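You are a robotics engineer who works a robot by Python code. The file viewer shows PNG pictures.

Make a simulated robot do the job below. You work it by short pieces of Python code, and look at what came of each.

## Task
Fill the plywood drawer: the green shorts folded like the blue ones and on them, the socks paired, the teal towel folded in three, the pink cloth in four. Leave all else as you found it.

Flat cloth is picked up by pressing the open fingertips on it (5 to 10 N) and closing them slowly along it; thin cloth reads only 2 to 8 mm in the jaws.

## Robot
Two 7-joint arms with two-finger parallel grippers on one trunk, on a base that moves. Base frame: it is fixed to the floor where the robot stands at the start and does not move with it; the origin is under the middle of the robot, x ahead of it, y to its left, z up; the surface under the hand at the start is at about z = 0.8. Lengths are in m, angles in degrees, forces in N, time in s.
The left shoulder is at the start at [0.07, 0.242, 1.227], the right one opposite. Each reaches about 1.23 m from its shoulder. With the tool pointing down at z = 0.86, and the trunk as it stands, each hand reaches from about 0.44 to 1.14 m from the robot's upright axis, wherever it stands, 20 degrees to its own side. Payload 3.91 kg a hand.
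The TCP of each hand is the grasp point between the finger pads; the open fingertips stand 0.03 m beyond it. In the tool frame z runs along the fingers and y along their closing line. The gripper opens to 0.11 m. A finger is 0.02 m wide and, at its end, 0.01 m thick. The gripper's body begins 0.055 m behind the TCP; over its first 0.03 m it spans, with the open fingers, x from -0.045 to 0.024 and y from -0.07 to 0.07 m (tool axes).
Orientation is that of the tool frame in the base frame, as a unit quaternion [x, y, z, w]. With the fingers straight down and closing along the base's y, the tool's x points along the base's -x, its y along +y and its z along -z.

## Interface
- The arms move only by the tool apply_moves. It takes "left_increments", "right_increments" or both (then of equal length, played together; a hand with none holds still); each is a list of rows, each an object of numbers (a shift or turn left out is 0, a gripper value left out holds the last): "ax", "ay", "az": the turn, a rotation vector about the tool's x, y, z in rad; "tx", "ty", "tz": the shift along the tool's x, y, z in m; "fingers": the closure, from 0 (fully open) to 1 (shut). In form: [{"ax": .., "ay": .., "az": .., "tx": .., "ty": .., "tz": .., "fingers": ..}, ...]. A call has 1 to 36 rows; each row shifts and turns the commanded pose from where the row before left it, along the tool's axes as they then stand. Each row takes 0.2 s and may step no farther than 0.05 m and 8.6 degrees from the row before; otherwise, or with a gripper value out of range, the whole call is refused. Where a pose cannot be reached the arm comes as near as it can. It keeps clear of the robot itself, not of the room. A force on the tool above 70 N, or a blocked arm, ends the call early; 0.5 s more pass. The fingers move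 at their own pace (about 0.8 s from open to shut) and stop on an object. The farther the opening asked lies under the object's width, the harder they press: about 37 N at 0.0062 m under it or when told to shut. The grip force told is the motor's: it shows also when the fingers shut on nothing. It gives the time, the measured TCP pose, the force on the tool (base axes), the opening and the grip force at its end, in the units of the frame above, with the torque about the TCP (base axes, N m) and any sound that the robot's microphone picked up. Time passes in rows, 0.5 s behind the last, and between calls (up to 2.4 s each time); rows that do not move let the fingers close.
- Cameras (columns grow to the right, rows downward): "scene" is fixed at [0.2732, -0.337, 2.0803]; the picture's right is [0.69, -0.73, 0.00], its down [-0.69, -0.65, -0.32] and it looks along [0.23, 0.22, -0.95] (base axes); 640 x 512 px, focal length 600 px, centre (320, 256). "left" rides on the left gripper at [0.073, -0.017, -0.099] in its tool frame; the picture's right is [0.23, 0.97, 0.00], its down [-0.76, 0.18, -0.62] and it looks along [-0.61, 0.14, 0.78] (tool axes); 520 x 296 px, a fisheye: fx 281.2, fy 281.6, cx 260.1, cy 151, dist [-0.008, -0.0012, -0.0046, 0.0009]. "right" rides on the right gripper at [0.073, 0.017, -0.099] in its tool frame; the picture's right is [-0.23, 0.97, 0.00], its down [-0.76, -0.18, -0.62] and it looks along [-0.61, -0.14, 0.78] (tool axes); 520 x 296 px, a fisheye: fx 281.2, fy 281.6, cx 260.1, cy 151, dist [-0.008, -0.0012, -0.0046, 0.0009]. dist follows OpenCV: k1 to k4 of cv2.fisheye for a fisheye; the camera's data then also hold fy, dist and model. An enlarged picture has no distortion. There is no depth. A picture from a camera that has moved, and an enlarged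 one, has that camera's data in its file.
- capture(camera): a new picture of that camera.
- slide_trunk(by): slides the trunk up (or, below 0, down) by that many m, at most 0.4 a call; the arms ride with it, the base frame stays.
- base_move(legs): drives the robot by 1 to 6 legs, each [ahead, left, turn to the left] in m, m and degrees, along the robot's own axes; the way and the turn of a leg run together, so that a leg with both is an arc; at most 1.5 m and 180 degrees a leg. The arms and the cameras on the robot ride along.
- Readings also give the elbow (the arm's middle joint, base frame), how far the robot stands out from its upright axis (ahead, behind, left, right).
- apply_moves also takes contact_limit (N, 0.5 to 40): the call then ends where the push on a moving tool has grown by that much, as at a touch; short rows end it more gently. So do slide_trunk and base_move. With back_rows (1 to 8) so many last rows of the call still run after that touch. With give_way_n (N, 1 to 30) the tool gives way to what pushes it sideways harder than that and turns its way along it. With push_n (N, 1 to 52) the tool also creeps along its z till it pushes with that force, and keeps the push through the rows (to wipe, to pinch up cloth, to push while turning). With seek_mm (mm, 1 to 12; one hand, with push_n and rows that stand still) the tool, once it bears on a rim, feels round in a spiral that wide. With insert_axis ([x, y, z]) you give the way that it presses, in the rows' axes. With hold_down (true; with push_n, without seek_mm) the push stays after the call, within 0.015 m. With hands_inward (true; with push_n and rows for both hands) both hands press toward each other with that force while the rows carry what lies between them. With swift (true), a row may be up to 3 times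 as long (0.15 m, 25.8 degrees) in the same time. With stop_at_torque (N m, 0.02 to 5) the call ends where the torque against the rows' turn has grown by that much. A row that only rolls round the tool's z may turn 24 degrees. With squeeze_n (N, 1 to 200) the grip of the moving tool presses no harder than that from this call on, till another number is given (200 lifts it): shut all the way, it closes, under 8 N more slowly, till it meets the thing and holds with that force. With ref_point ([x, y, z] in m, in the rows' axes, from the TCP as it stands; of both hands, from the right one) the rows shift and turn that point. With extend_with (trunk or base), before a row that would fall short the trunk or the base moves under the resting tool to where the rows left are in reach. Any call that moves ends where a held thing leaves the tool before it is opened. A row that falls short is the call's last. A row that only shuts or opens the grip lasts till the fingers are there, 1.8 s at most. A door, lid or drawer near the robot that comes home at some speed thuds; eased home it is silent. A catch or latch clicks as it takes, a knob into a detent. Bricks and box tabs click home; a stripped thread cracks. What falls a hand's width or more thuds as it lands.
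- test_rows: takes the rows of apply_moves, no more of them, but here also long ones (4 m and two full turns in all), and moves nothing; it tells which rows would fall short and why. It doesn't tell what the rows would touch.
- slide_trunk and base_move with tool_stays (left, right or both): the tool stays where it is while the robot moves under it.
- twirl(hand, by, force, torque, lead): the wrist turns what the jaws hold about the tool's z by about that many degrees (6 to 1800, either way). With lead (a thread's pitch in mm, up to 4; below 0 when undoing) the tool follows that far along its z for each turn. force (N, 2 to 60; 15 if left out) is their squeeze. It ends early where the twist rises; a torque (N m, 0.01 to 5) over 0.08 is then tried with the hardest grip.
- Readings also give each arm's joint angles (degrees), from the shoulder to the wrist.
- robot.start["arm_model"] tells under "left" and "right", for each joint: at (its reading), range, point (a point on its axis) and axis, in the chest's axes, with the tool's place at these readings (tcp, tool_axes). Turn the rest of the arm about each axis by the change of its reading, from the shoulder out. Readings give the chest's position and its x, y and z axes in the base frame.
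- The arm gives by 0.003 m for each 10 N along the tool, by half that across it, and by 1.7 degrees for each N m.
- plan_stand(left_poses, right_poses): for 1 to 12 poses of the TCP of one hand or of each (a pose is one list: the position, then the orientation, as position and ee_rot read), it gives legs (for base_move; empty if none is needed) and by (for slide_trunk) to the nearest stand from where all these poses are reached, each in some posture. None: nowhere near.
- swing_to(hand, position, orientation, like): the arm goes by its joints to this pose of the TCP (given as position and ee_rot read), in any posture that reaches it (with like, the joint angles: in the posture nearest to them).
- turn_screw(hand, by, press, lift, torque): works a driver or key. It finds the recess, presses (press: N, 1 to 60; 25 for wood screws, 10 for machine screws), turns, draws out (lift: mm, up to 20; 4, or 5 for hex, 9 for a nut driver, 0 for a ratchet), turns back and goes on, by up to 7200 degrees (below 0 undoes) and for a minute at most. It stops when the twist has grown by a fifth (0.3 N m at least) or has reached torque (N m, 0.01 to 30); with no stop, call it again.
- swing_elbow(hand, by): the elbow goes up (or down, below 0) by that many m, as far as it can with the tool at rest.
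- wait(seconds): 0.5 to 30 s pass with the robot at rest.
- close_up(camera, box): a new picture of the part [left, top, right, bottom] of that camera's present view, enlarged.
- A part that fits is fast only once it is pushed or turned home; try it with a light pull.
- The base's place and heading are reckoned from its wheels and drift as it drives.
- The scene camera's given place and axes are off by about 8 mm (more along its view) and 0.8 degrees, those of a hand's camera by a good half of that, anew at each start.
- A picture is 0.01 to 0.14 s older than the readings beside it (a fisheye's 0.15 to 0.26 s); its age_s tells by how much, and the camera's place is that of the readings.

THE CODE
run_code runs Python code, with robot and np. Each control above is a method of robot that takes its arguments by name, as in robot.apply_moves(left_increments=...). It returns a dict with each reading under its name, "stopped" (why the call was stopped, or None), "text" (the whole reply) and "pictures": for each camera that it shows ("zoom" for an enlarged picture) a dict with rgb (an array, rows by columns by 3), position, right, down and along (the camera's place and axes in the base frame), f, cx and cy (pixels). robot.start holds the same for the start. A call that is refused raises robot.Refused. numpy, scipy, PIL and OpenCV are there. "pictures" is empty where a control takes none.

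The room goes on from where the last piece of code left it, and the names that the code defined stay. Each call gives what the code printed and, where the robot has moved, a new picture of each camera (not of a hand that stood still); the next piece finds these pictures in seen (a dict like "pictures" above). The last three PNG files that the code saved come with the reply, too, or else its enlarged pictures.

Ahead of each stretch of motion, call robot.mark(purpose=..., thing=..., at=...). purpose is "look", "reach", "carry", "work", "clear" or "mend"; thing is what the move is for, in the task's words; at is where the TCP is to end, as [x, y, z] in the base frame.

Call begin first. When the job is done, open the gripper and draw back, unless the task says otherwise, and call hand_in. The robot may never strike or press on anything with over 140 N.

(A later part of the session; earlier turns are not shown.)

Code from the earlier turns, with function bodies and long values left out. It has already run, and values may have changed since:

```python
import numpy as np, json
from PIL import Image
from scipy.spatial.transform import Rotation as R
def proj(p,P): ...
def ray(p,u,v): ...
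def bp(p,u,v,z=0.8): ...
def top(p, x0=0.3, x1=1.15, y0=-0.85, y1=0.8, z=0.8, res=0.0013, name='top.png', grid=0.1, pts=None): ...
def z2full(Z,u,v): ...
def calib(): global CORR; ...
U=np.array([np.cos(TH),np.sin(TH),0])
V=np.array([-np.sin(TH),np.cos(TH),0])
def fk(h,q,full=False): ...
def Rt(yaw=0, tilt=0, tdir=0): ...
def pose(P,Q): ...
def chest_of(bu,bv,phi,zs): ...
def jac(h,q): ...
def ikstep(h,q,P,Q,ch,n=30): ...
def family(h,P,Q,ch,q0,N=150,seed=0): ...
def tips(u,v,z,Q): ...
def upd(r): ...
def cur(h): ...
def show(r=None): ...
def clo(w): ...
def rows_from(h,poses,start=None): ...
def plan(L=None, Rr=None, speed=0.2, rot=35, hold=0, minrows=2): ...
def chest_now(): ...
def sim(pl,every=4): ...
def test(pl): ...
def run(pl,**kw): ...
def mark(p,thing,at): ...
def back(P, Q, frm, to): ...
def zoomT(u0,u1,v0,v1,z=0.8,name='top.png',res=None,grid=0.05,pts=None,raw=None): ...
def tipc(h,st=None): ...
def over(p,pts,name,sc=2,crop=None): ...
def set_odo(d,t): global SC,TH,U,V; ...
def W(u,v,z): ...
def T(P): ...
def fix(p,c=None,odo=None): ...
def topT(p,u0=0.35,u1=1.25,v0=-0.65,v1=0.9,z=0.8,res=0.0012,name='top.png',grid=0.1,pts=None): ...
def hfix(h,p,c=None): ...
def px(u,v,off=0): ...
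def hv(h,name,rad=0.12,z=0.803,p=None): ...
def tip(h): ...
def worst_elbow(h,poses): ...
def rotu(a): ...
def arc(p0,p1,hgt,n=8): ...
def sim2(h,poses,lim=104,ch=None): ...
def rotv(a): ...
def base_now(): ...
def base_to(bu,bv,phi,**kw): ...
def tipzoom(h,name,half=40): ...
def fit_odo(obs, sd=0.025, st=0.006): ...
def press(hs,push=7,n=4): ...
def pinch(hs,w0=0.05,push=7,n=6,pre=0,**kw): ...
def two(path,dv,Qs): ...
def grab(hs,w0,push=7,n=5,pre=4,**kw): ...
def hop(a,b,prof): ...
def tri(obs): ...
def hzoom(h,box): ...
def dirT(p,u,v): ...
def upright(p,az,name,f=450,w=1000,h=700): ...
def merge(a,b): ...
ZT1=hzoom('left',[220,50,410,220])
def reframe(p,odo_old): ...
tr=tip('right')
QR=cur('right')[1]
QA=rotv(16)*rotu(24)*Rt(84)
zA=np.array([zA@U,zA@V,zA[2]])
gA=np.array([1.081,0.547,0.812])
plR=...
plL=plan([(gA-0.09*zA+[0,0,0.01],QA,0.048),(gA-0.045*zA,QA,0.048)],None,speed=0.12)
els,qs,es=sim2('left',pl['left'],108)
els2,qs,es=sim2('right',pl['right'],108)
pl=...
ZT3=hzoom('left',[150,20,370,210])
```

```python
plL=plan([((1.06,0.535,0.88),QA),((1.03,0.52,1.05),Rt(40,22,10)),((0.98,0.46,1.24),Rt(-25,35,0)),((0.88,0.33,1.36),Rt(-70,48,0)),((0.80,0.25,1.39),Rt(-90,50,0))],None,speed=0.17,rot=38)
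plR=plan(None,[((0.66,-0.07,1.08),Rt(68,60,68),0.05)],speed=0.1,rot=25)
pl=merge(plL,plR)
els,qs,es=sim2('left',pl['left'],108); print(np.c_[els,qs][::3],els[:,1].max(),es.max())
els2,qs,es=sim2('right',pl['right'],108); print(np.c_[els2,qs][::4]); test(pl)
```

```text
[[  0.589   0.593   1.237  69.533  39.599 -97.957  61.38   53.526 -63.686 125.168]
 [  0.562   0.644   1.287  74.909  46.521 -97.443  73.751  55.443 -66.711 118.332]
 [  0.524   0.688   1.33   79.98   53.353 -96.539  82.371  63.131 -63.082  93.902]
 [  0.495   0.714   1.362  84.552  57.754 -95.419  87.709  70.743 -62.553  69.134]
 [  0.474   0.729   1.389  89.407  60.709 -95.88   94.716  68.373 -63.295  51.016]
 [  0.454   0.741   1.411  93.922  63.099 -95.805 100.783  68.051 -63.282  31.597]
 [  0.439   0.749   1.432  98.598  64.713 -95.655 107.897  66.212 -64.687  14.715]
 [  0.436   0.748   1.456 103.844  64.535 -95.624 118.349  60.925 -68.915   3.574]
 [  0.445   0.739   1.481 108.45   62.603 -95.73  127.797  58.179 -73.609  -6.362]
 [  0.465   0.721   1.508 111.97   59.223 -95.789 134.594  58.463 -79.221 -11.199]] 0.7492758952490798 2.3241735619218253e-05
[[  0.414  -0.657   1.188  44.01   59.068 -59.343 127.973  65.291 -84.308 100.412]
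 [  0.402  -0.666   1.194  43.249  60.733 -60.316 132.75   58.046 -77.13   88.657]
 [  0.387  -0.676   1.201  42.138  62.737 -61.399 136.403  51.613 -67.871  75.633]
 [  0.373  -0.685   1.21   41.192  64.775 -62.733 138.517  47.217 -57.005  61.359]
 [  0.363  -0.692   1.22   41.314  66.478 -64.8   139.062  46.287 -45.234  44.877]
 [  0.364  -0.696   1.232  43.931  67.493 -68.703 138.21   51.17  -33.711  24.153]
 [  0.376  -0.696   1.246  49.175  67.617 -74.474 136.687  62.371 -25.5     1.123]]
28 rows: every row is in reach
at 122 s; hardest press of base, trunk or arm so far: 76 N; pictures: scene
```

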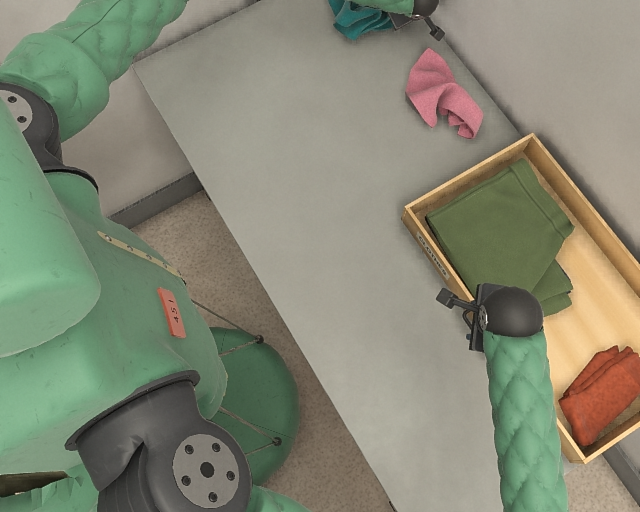

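```python
mark('work','teal towel',(0.78,0.25,1.41))
r=upd(robot.swing_elbow(hand='left',by=-0.13)); show(r)
plL=plan([((1.06,0.535,0.88),QA),((1.04,0.51,1.05),Rt(40,28,15)),((0.99,0.44,1.24),Rt(-25,42,5)),((0.89,0.32,1.36),Rt(-70,52,0)),((0.81,0.24,1.39),Rt(-90,55,0))],None,speed=0.17,rot=38)
plR=plan(None,[((0.68,-0.05,1.08),Rt(66,60,66),0.05)],speed=0.1,rot=25)
pl=merge(plL,plR)
els,qs,es=sim2('left',pl['left'],108); print(np.c_[els,qs][::3],els[:,1].max(),es.max())
if els[:,1].max()<0.70 and test(pl): r=run(pl)
```

```text
stopped: None t 124.0
left tips [1.072 0.54  0.808] w 0.004 gf 13.3 F [-0.2, -0.7, 2.5] elb [0.529 0.564 1.098] q [47.1, 35.1, -51.9, 61.8, 26.8, -75.9, 109.9]
right tips [ 0.701 -0.201  1.   ] w 0.0497 gf 0.1 F [-0.2, -0.4, -0.7] elb [ 0.41  -0.659  1.191] q [44.0, 59.7, -59.0, 128.8, 66.1, -85.0, 102.4]
[[  0.534   0.561   1.102  47.682  34.843 -51.874  61.381  27.21  -76.519 109.253]
 [  0.514   0.608   1.129  48.591  40.809 -50.922  73.817  31.3   -81.397 103.258]
 [  0.492   0.654   1.167  50.674  47.297 -50.878  83.411  40.194 -78.464  83.492]
 [  0.479   0.683   1.204  53.937  51.839 -51.256  89.732  48.059 -76.763  63.338]
 [  0.471   0.702   1.237  57.998  55.146 -53.768  96.738  47.86  -76.599  46.403]
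 [  0.463   0.718   1.267  62.15   57.944 -55.646 103.077  49.033 -75.679  28.519]
 [  0.459   0.728   1.296  66.797  59.878 -57.272 109.874  49.868 -76.07   11.389]
 [  0.465   0.729   1.323  72.375  60.212 -59.049 119.401  48.819 -79.856  -2.578]
 [  0.483   0.72    1.346  77.601  58.607 -61.2   128.355  47.975 -85.029 -14.128]
 [  0.511   0.701   1.363  81.712  55.274 -63.512 135.158  47.082 -91.842 -19.646]] 0.7295946291142894 1.1220614012602792e-05
at 124 s; hardest press of base, trunk or arm so far: 76 N; pictures: scene
```

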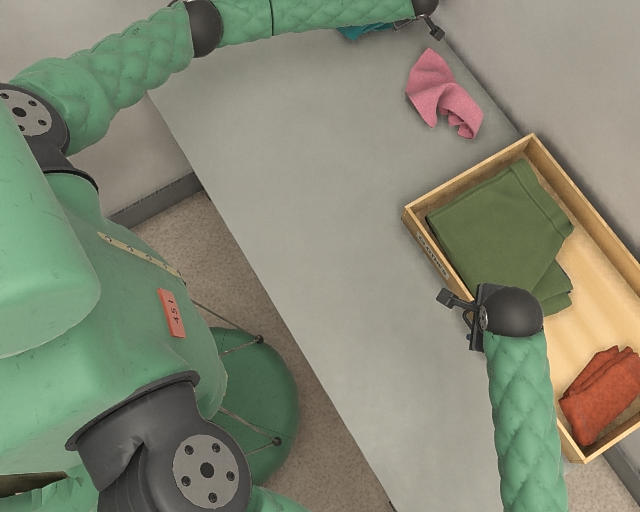

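```python
r=base_to(0.11,-0.03,0.5,tool_stays='left')
plL=plan([((1.06,0.535,0.88),QA),((1.045,0.51,1.05),Rt(40,26,15)),((1.0,0.45,1.25),Rt(-25,40,5)),((0.89,0.33,1.37),Rt(-70,50,0)),((0.80,0.24,1.39),Rt(-90,55,0))],None,speed=0.17,rot=38)
plR=plan(None,[((0.68,-0.05,1.08),Rt(66,60,66),0.05)],speed=0.1,rot=25)
pl=merge(plL,plR)
els,qs,es=sim2('left',pl['left'],108); print(els[:,1].max(),es.max())
els2,qs,es=sim2('right',pl['right'],108); print(els2[::4])
if els[:,1].max()<0.70 and els2[:,2].min()>1.17 and test(pl): r=run(pl)
```

```text
stopped: None t 126.2
left tips [1.073 0.541 0.808] w 0.004 gf 13.5 F [-0.3, -1.4, 2.6] elb [0.523 0.518 1.106] q [47.4, 36.7, -50.3, 57.9, 28.0, -72.4, 105.6]
right tips [ 0.699 -0.26   1.   ] w 0.0497 gf 0.0 F [0.0, -0.4, -0.4] elb [ 0.408 -0.719  1.191] q [44.0, 59.6, -59.0, 128.8, 66.1, -85.0, 102.4]
base (np.float64(0.11140157657374776), np.float64(-0.02938406671409178), np.float64(0.3110256168179806))
0.6931218105743637 1.2714969523469712e-05
[[ 0.413 -0.715  1.187]
 [ 0.414 -0.714  1.184]
 [ 0.412 -0.713  1.181]
 [ 0.412 -0.712  1.179]
 [ 0.416 -0.71   1.179]
 [ 0.431 -0.705  1.185]
 [ 0.447 -0.7    1.195]]
28 rows: every row is in reach
stopped: None t 132.9
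left tips [0.798 0.241 1.39 ] w 0.0038 gf 12.2 F [-1.3, -0.8, -0.5] elb [0.447 0.683 1.351] q [76.9, 62.6, -56.6, 137.4, 49.8, -88.8, -24.3]
right tips [ 0.679 -0.051  1.08 ] w 0.0497 gf 0.0 F [-0.5, -1.4, -0.6] elb [ 0.441 -0.702  1.193] q [50.1, 56.9, -74.3, 136.1, 45.6, -33.8, 18.8]
at 133 s; hardest press of base, trunk or arm so far: 76 N; pictures: scene, right, left
```

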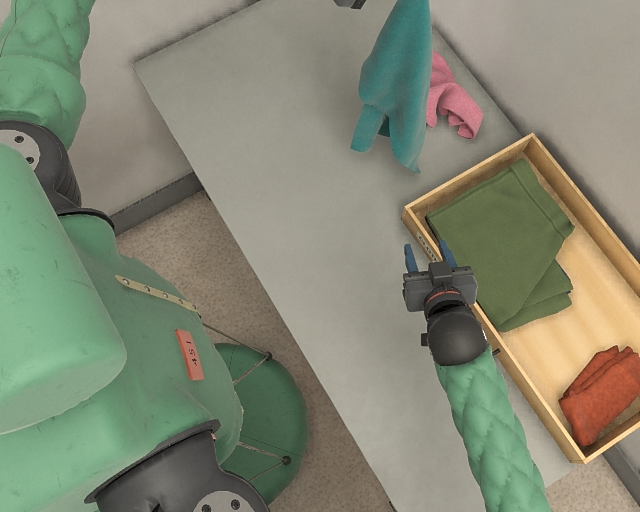

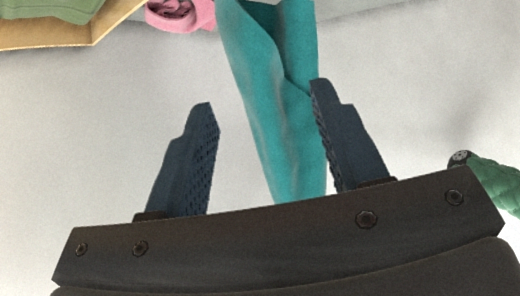

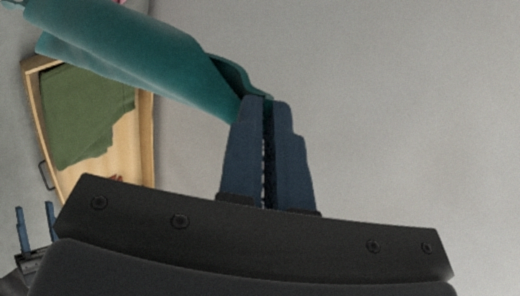

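```python
Zs=fix(robot.close_up(camera='scene',box=[280,0,500,180])['pictures']['zoom']); Image.fromarray(Zs['rgb']).resize((1280,1024),Image.LANCZOS).save('a.png')
Zr=hzoom('right',[170,0,380,210]); Image.fromarray(Zr['rgb']).resize((1040,1040),Image.LANCZOS).rotate(180).save('b.png')
Zl=hzoom('left',[0,0,290,150]); Image.fromarray((255*(Zl['rgb']/255.)**0.7).astype(np.uint8)).resize((1040,1040),Image.LANCZOS).save('c.png')
```

```text
at 140 s; hardest press of base, trunk or arm so far: 76 N; pictures: a.png, b.png, c.png
```

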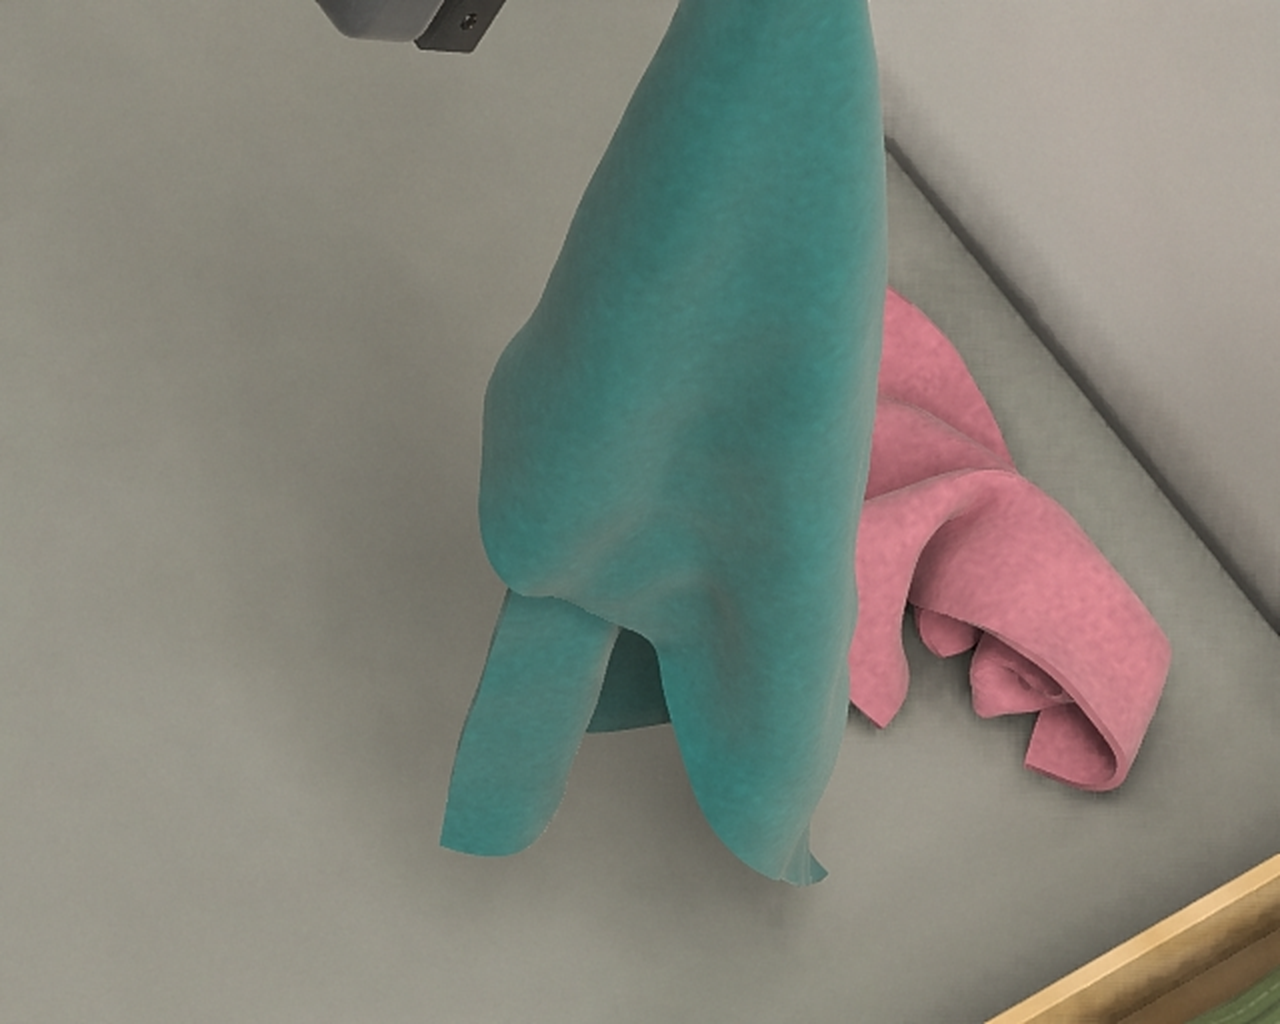

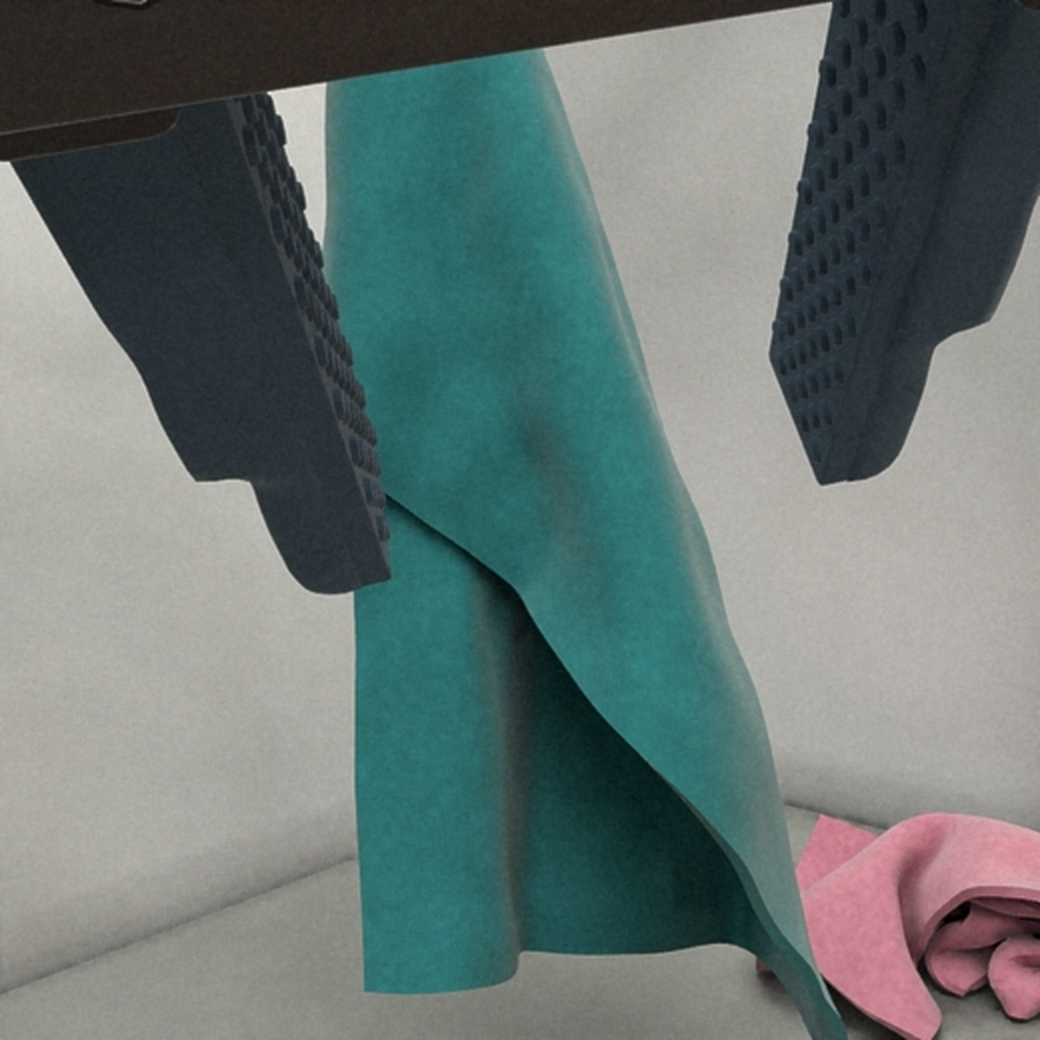

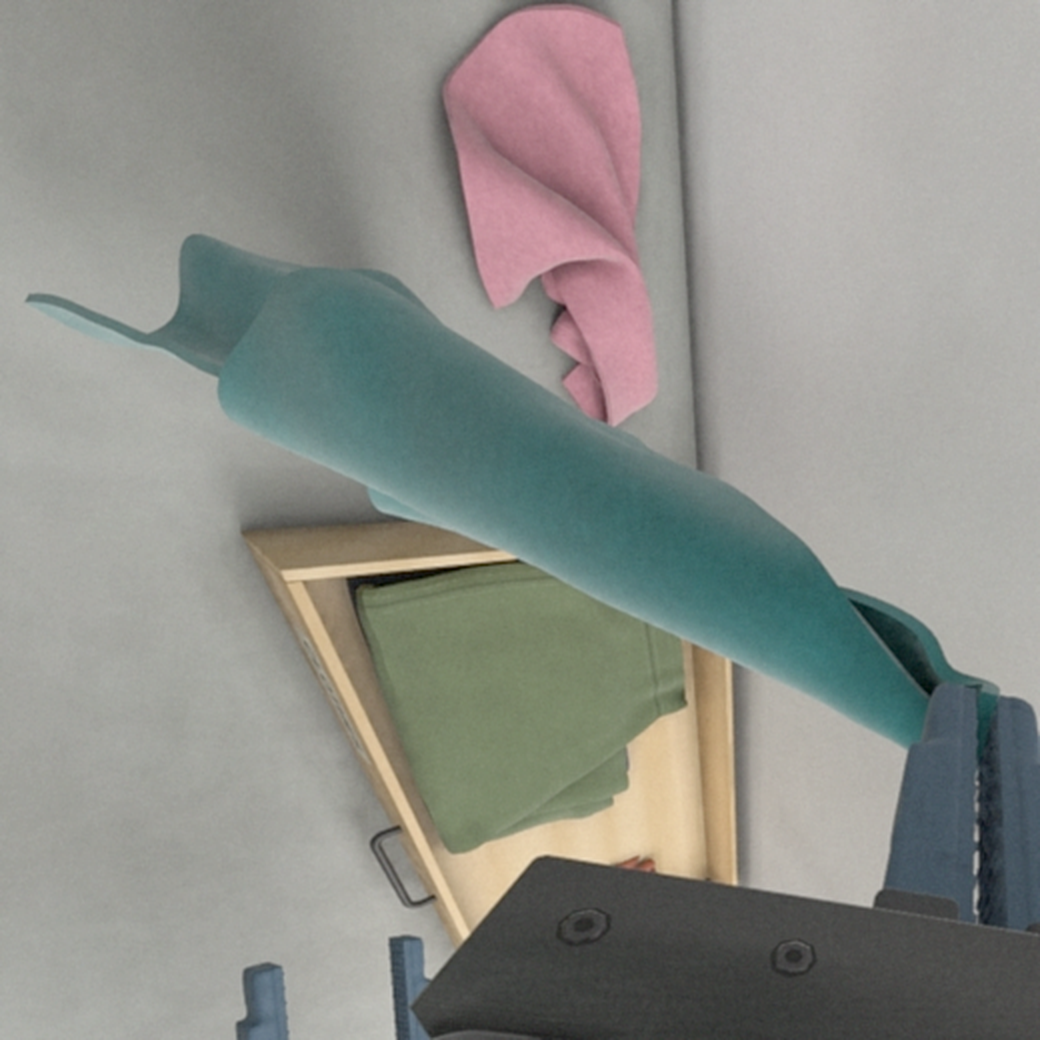

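```python
S=lambda u,v:(Zs,u/2,v/2); Rc=lambda u,v:(Zr,(1040-u)/2,(1040-v)/2); Lc=lambda u,v:(Zl,u/2,v/2)
A=tip('left')
D,e=tri([S(441,845),Rc(365,992),Lc(28,298)]); print('D',D,e,np.linalg.norm(D-A))
print('D2',tri([S(441,845),Rc(365,992)]))
print('kink',tri([S(655,642),Rc(520,592)]))
print('C-ish',tri([S(790,882),Rc(835,1040)]))
for z in(0.82,0.85,0.88): print(T(bp(Zs,828/2,875/2,z)),np.linalg.norm(T(bp(Zs,828/2,875/2,z))-A))
print('bulge',tri([S(500,585),Lc(222,395)]),tri([S(485,400),Lc(300,268)]))
for z in(1.05,1.09,1.13): print([T(bp(Zl,u/2,v/2,z)) for u,v in[(222,395),(300,268),(385,272),(420,303)]])
```

```text
D [0.724 0.237 0.923] [0.0051, 0.0037, 0.0043] 0.47280573636221485
D2 (array([0.726, 0.245, 0.917]), [0.0015, 0.0015])
kink (array([0.797, 0.224, 1.032]), [0.0005, 0.0005])
C-ish (array([0.858, 0.181, 0.864]), [0.0039, 0.0039])
[0.888 0.193 0.82 ] 0.5791128167040552
[0.875 0.182 0.85 ] 0.5486682253426435
[0.863 0.172 0.88 ] 0.5187121065184409
bulge (array([0.74 , 0.239, 1.096]), [0.0028, 0.0028]) (array([0.762, 0.283, 1.129]), [0.0052, 0.0052])
[array([0.75 , 0.228, 1.05 ]), array([0.788, 0.274, 1.05 ]), array([0.816, 0.278, 1.05 ]), array([0.825, 0.269, 1.05 ])]
[array([0.743, 0.237, 1.09 ]), array([0.778, 0.278, 1.09 ]), array([0.802, 0.282, 1.09 ]), array([0.811, 0.274, 1.09 ])]
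[array([0.737, 0.246, 1.13 ]), array([0.767, 0.282, 1.13 ]), array([0.789, 0.285, 1.13 ]), array([0.797, 0.278, 1.13 ])]
at 140 s; hardest press of base, trunk or arm so far: 76 N; pictures: none, as the robot has not moved
```

```python
QLc=cur('left')[1]; rz=lambda a:R.from_euler('z',np.radians(a))
plL=plan([((0.79,0.245,1.39),rz(-55)*QLc),((0.77,0.25,1.39),rz(-110)*QLc)],None,speed=0.1,rot=28)
plR=plan(None,[((0.85,0.02,1.08),Rt(100,68,100),0.05)],speed=0.07,rot=15)
pl=merge(plL,plR)
els,qs,es=sim2('left',pl['left'],110); print(np.c_[els,qs][::4],els[:,1].max(),es.max())
els2,qs,es2=sim2('right',pl['right'],108); print(np.c_[els2,qs][::6])
mark('work','teal towel',(0.775,0.275,1.41))
if els[:,1].max()<0.705 and es.max()<0.005 and test(pl):
    r=run(pl); r=upd(robot.wait(seconds=2))
    Zs=fix(robot.close_up(camera='scene',box=[280,0,500,180])['pictures']['zoom']); Image.fromarray(Zs['rgb']).resize((1280,1024),Image.LANCZOS).save('a.png')
    Zr=hzoom('right',[150,0,370,220]); Image.fromarray(Zr['rgb']).resize((1040,1040),Image.LANCZOS).rotate(180).save('b.png')
    Zl=hzoom('left',[0,0,290,150]); Image.fromarray((255*(Zl['rgb']/255.)**0.7).astype(np.uint8)).resize((1040,1040),Image.LANCZOS).save('c.png')
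```

```text
[[   0.44     0.685    1.348   75.966   63.218  -56.68   135.976   50.562  -85.291  -27.063]
 [   0.378    0.716    1.354   73.072   70.532  -54.187  133.21    65.948  -64.321  -49.691]
 [   0.349    0.727    1.357   71.04    73.702  -53.043  126.981   91.543  -53.498  -83.306]
 [   0.365    0.72     1.344   68.532   71.538  -50.424  118.824  116.104  -59.609 -116.254]
 [   0.408    0.699    1.324   67.783   66.018  -48.559  110.453  129.901  -75.364 -137.823]
 [   0.452    0.674    1.312   68.809   60.514  -48.55   104.285  136.036  -90.144 -149.68 ]] 0.7266573946808129 4.637047103829515e-05
[[  0.449  -0.698   1.198  51.888  56.256 -75.826 133.705  49.522 -31.804  15.5  ]
 [  0.521  -0.663   1.24   65.023  50.771 -85.882 118.795  98.421 -24.1   -32.477]
 [  0.562  -0.592   1.183  59.541  40.565 -74.226 100.91  123.627 -44.089 -64.818]
 [  0.574  -0.573   1.176  59.414  38.037 -72.834  96.607 126.285 -48.751 -69.049]]
at 140 s; hardest press of base, trunk or arm so far: 76 N; pictures: none, as the robot has not moved
```

```python
plL=plan([((0.825,0.18,1.42),rz(-55)*QLc),((0.775,0.19,1.42),rz(-110)*QLc)],None,speed=0.1,rot=28)
plR=plan(None,[((0.85,-0.05,1.11),Rt(100,68,100),0.05)],speed=0.07,rot=15)
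pl=merge(plL,plR)
els,qs,es=sim2('left',pl['left'],110); print(els[:,1].max(),es.max(),qs[-1])
els2,qs,es2=sim2('right',pl['right'],108); print(els2[::6])
def three(lbox=[0,0,290,150],rbox=[150,0,370,220],sbox=[290,0,510,180]):
    global Zs,Zr,Zl
    Zs=fix(robot.close_up(camera='scene',box=sbox)['pictures']['zoom']); Image.fromarray(Zs['rgb']).resize((1280,1024),Image.LANCZOS).save('a.png')
    Zr=hzoom('right',rbox); Image.fromarray(Zr['rgb']).resize((1040,1040),Image.LANCZOS).rotate(180).save('b.png')
    Zl=hzoom('left',lbox); Image.fromarray((255*(Zl['rgb']/255.)**0.7).astype(np.uint8)).resize((1040,1040),Image.LANCZOS).save('c.png')
mark('work','teal towel',(0.783,0.213,1.437))
if els[:,1].max()<0.705 and es.max()<0.005 and test(pl):
    r=run(pl); r=upd(robot.wait(seconds=2)); three()
```

```text
0.6883153646522844 2.3392781803393876e-05 [  70.315   54.159  -46.287  104.936  133.293  -89.102 -142.441]
[[ 0.448 -0.7    1.2  ]
 [ 0.5   -0.682  1.246]
 [ 0.542 -0.625  1.203]
 [ 0.547 -0.62   1.201]]
21 rows: every row is in reach
stopped: None t 145.7
left tips [0.775 0.189 1.42 ] w 0.0029 gf 9.5 F [-0.6, 1.4, -1.1] elb [0.497 0.643 1.305] q [70.1, 54.7, -45.2, 106.9, 133.6, -88.6, -141.6]
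right tips [ 0.849 -0.049  1.111] w 0.0497 gf 0.1 F [-0.9, -2.0, -0.5] elb [ 0.541 -0.625  1.198] q [59.5, 45.0, -69.8, 101.1, 129.1, -52.0, -70.1]
at 150 s; hardest press of base, trunk or arm so far: 76 N; pictures: scene, right, left, a.png, b.png, c.png
```

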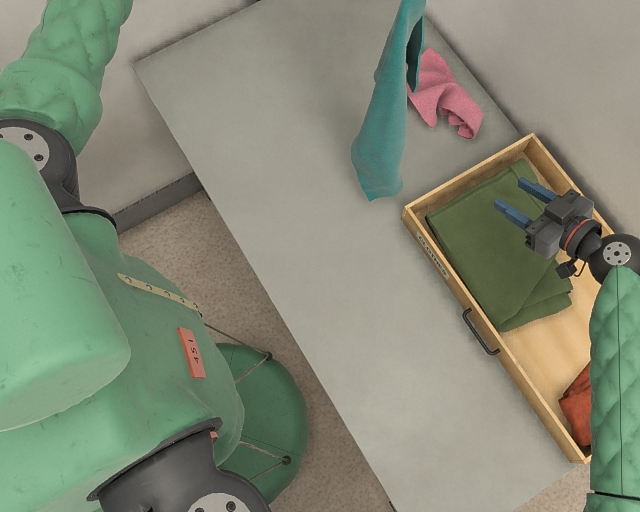

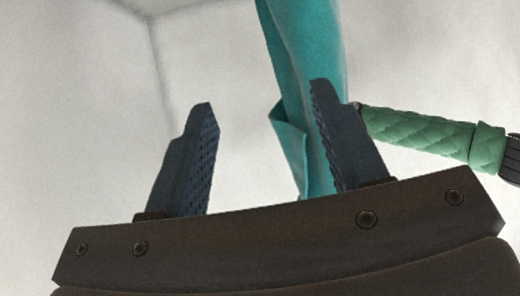

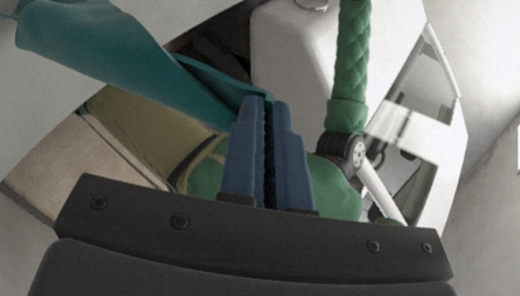

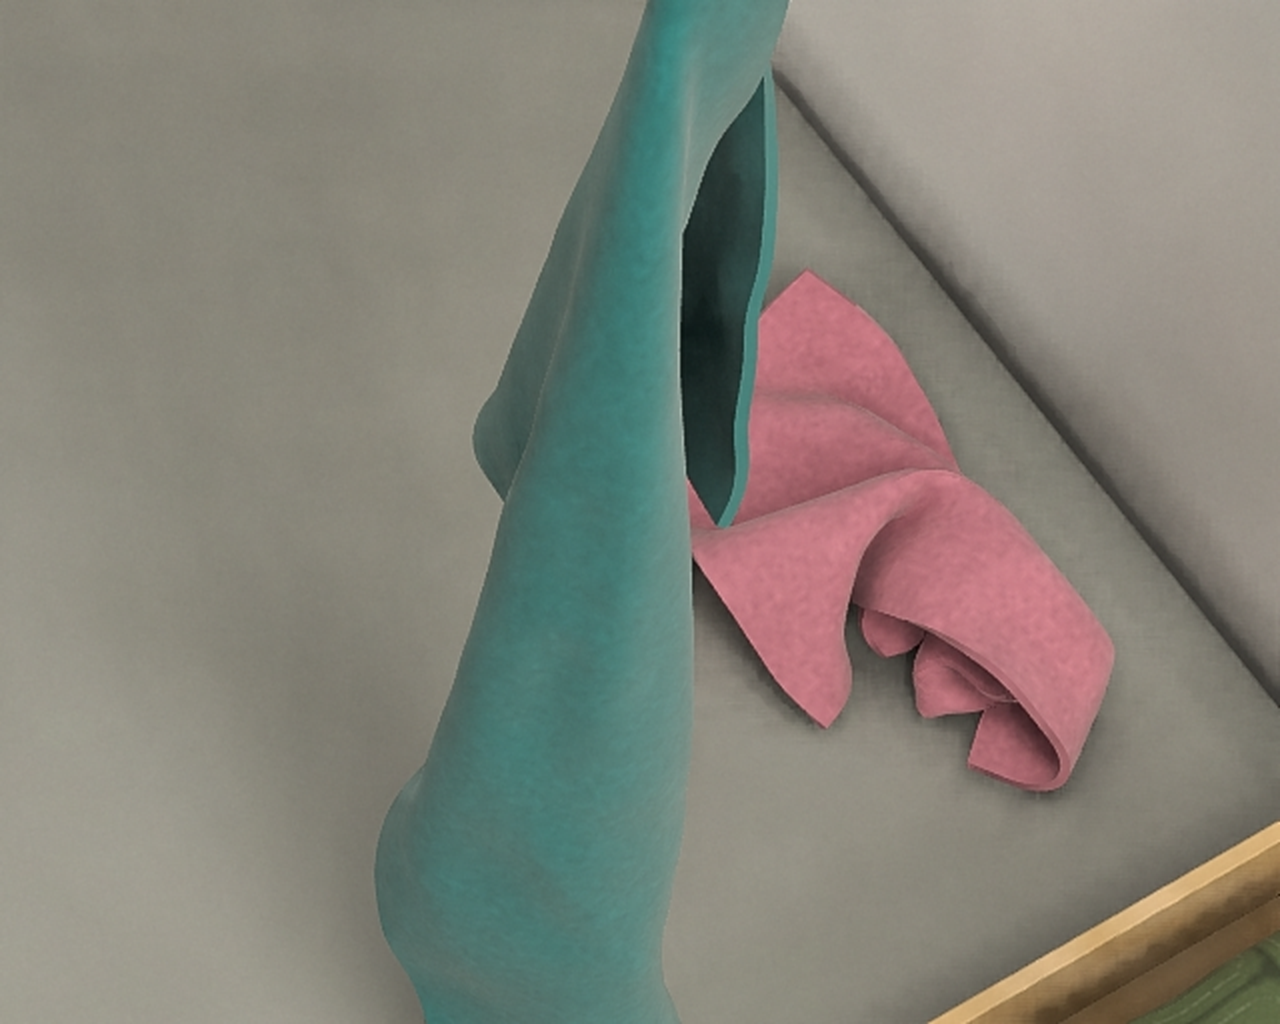

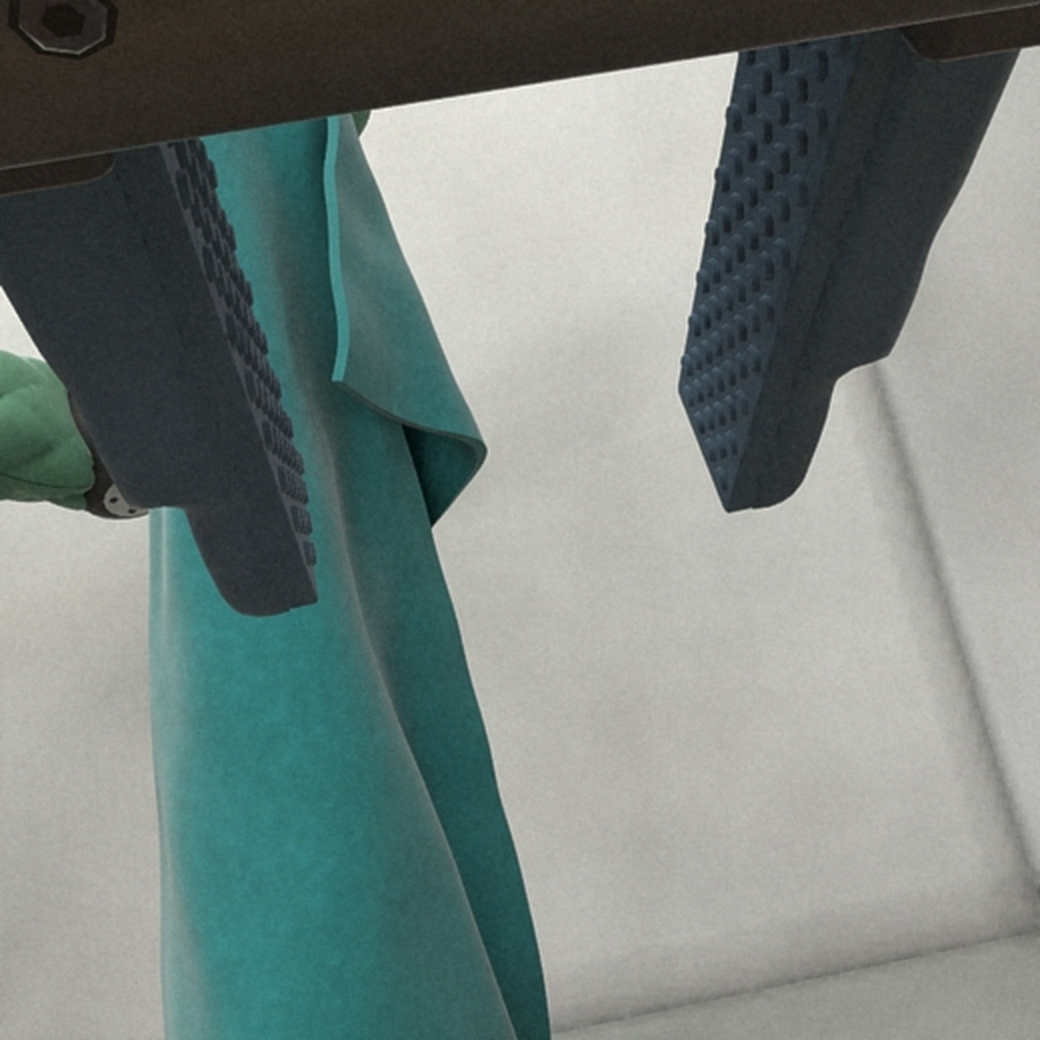

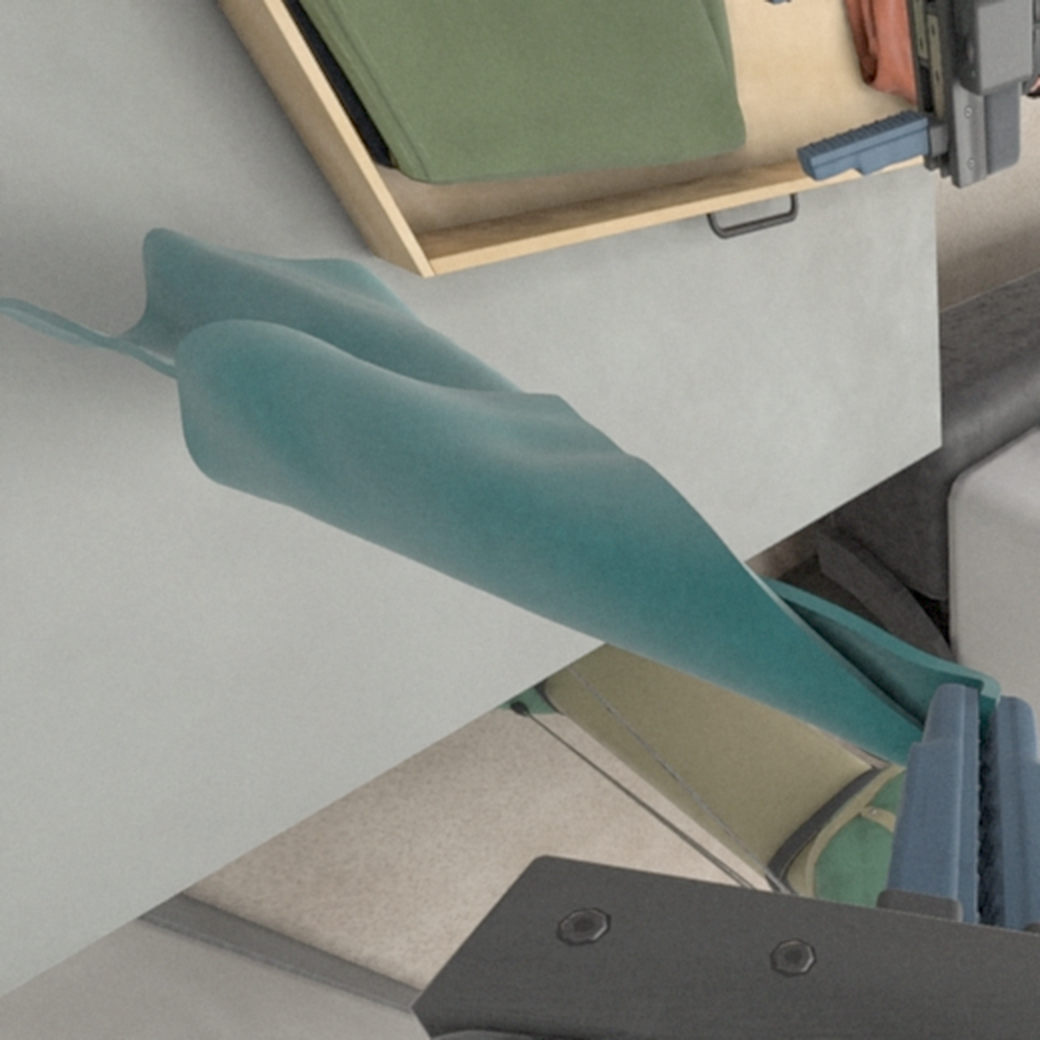

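```python
B,e=tri([S(724,524),Rc(338,380)]); print('B',B,e,np.linalg.norm(B-tip('left')))
print('edge up',tri([S(745,440),Rc(341,290)]),tri([S(752,320),Rc(330,180)]))
print('bend',tri([Rc(485,452),Lc(235,322)]))
print('B by left',tri([S(724,524),Lc(555,396)]))
def onplane(c,z): return T(bp(c[0],c[1],c[2],z))
d=ray(Zr,(1040-400)/2,(1040-422)/2); print('cam',T(Zr['position']),np.array([d@U,d@V,d[2]]))
for uv in[(400,422),(440,432),(485,452)]:
    d=ray(Zr,(1040-uv[0])/2,(1040-uv[1])/2); c=T(Zr['position']); d=np.array([d@U,d@V,d[2]])
    print(uv,[(c+d*(v-c[1])/d[1]).round(3) for v in(0.20,0.22,0.24)])
print('body edge at B height',onplane(S(686,470),B[2]+0.02),onplane(S(690,560),B[2]))
```

```text
B [0.785 0.168 1.186] [0.0003, 0.0003] 0.2357873634749837
edge up (array([0.79 , 0.174, 1.218]), [0.0004, 0.0004]) (array([0.791, 0.183, 1.263]), [0.0, 0.0])
bend (array([0.82 , 0.228, 1.162]), [0.0026, 0.0026])
B by left (array([0.783, 0.162, 1.194]), [0.0033, 0.0033])
cam [ 0.86  -0.19   1.092] [-0.154  0.967  0.201]
(400, 422) [array([0.797, 0.2  , 1.174]), array([0.794, 0.22 , 1.178]), array([0.791, 0.24 , 1.182])]
(440, 432) [array([0.811, 0.2  , 1.167]), array([0.808, 0.22 , 1.171]), array([0.806, 0.24 , 1.174])]
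(485, 452) [array([0.825, 0.2  , 1.156]), array([0.823, 0.22 , 1.16 ]), array([0.821, 0.24 , 1.163])]
body edge at B height [0.776 0.18  1.206] [0.769 0.163 1.186]
at 150 s; hardest press of base, trunk or arm so far: 76 N; pictures: none, as the robot has not moved
```

```python
QB=Rt(76,76,76); zB=QB.apply([0,0,1]); zB=np.array([zB@U,zB@V,zB[2]]); gB=np.array([0.794,0.193,1.196])
mark('reach','teal towel',gB-0.03*zB)
pl=plan(None,[(gB-0.11*zB+[0.005,0,-0.015],QB,0.032),(gB-0.045*zB,QB,0.032)],speed=0.13)
els2,qs,es2=sim2('right',pl['right'],108); print(els2[-1],qs[-1])
if test(pl): r=run(pl)
Zs=fix(robot.close_up(camera='scene',box=[370,40,480,128])['pictures']['zoom']); over(Zs,list(tipc('right'))+[W(*B),W(*gB)],'a.png',2)
Zr=hzoom('right',[160,10,360,190]); over(Zr,[W(*B),W(*gB)],'b.png',2)
```

```text
[ 0.62  -0.544  1.228] [ 68.368  34.636 -80.933 117.522  57.532 -19.635  15.537]
11 rows: every row is in reach
stopped: None t 152.4
left tips [0.775 0.189 1.42 ] w 0.0029 gf 9.7 F [-0.5, 1.0, -1.6] elb [0.498 0.643 1.306] q [70.2, 54.6, -45.3, 107.0, 133.5, -88.6, -141.4]
right tips [0.784 0.15  1.207] w 0.0317 gf 0.1 F [-1.2, -1.8, -1.2] elb [ 0.614 -0.546  1.22 ] q [67.1, 34.9, -79.0, 119.0, 57.2, -21.5, 14.9]
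at 155 s; hardest press of base, trunk or arm so far: 76 N; pictures: scene, right, a.png, b.png
```

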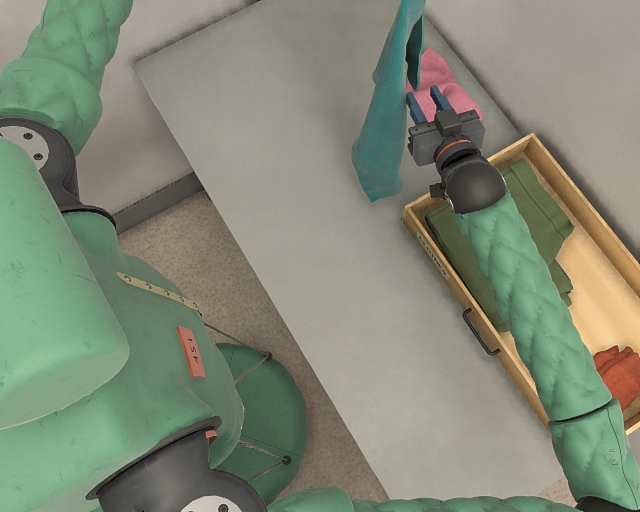

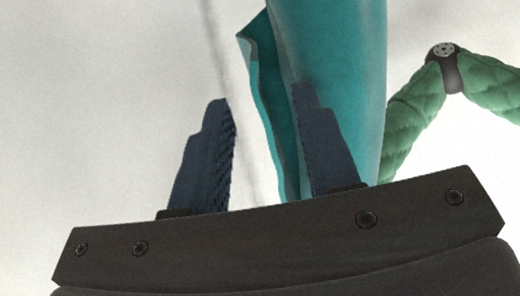

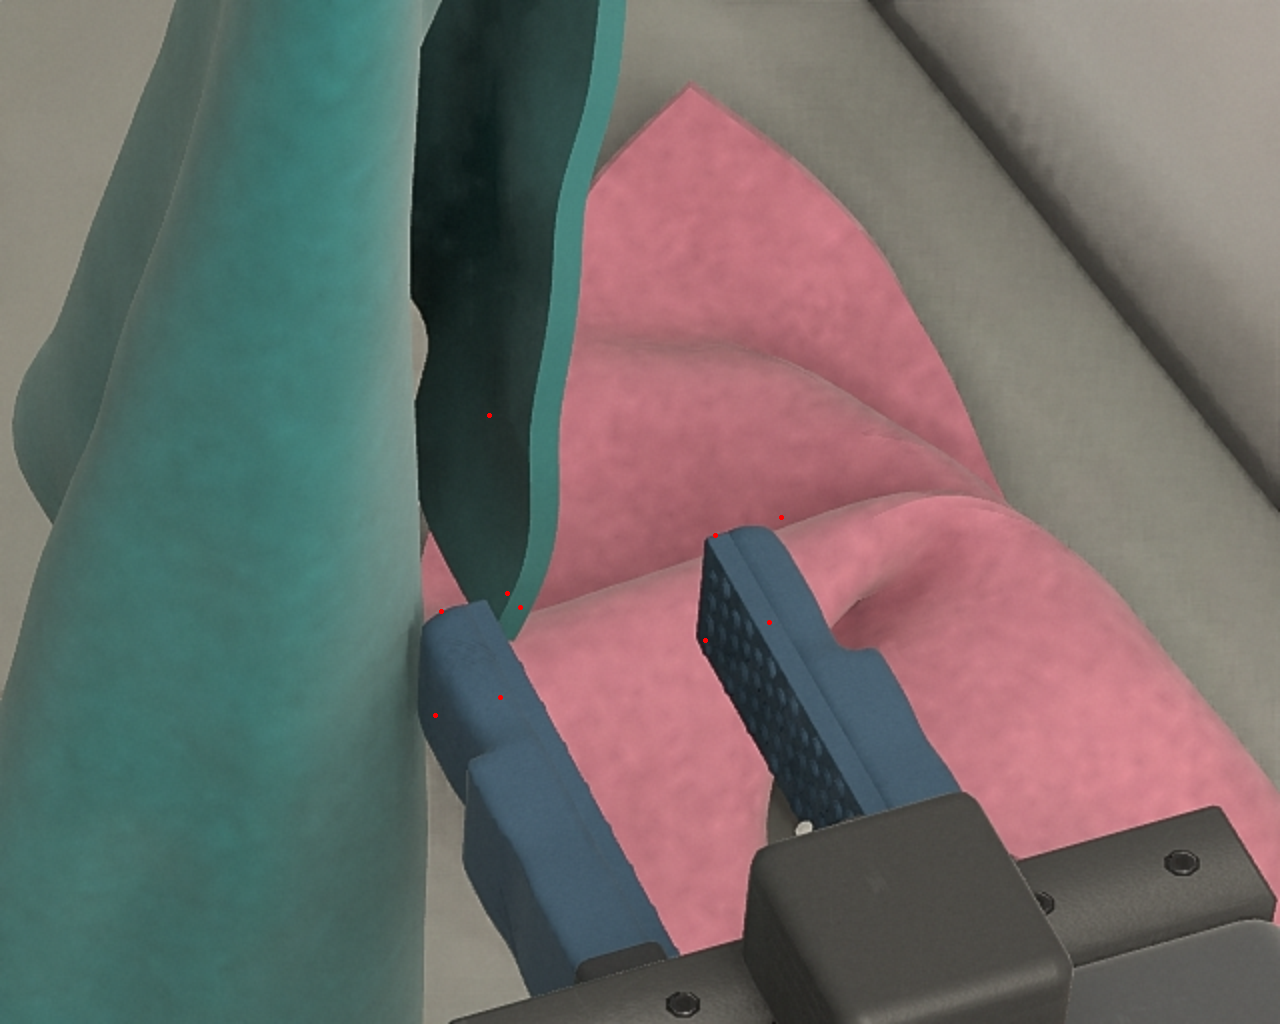

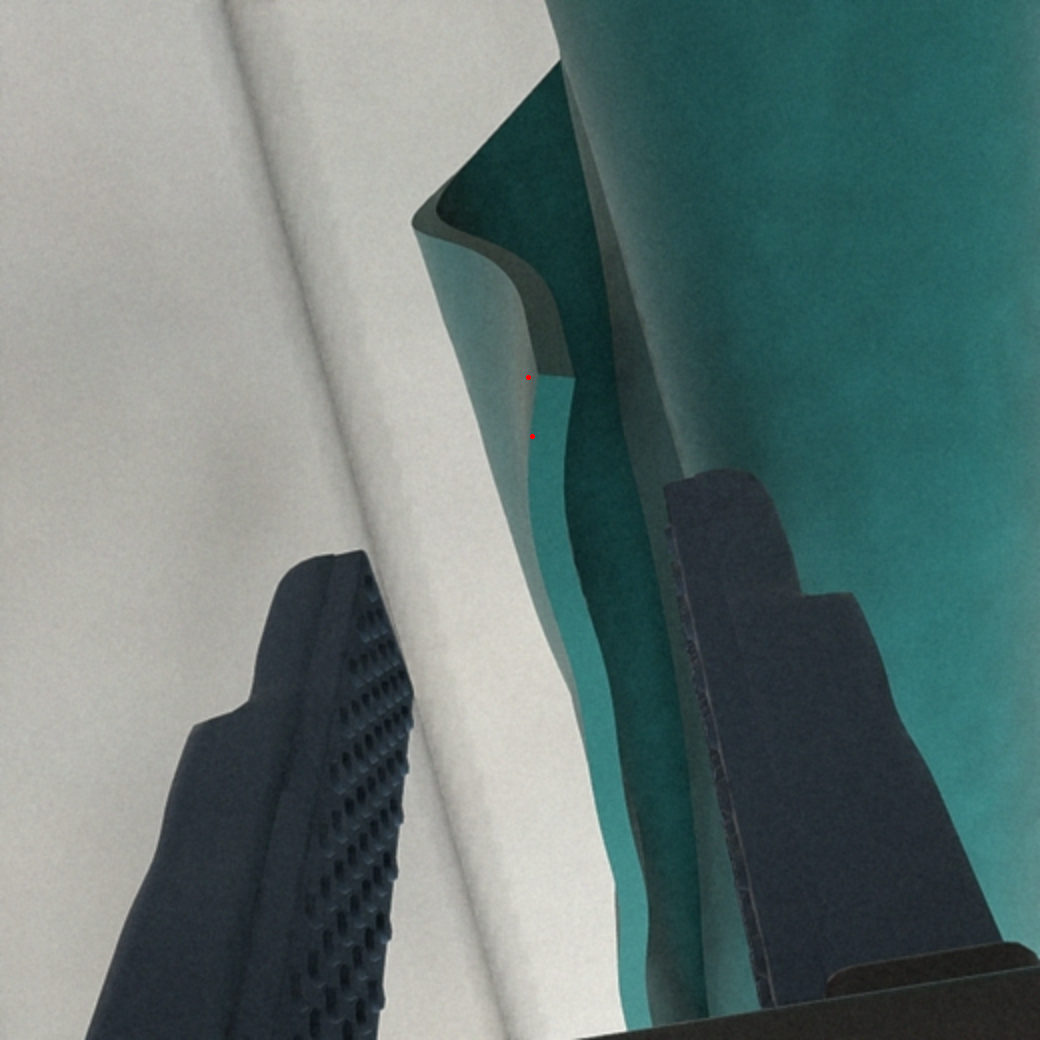

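```python
g=np.array([0.796,0.196,1.195])
pl=plan(None,[((0.789,0.168,1.201),QB,0.032),(g,QB,0.032)],speed=0.05); 
pl['right']+=[(pl['right'][-1][0],QB,clo(w)) for w in(0.022,0.014,0,0,0)]
r=run(pl)
Zs=fix(robot.close_up(camera='scene',box=[360,20,470,108])['pictures']['zoom']); Image.fromarray(Zs['rgb']).save('a.png')
Zr=hzoom('right',[160,10,360,190]); Image.fromarray(Zr['rgb']).save('b.png')
```

```text
stopped: None t 163.7
left tips [0.775 0.19  1.42 ] w 0.0029 gf 10.0 F [-0.6, 1.3, -1.1] elb [0.498 0.643 1.306] q [70.2, 54.6, -45.3, 106.9, 133.5, -88.6, -141.4]
right tips [0.797 0.196 1.195] w 0.004 gf 10.1 F [-0.7, -1.4, -0.3] elb [ 0.629 -0.5    1.193] q [64.8, 29.3, -77.6, 114.9, 53.6, -23.0, 16.4]
at 164 s; hardest press of base, trunk or arm so far: 76 N; pictures: scene, right, a.png, b.png
```

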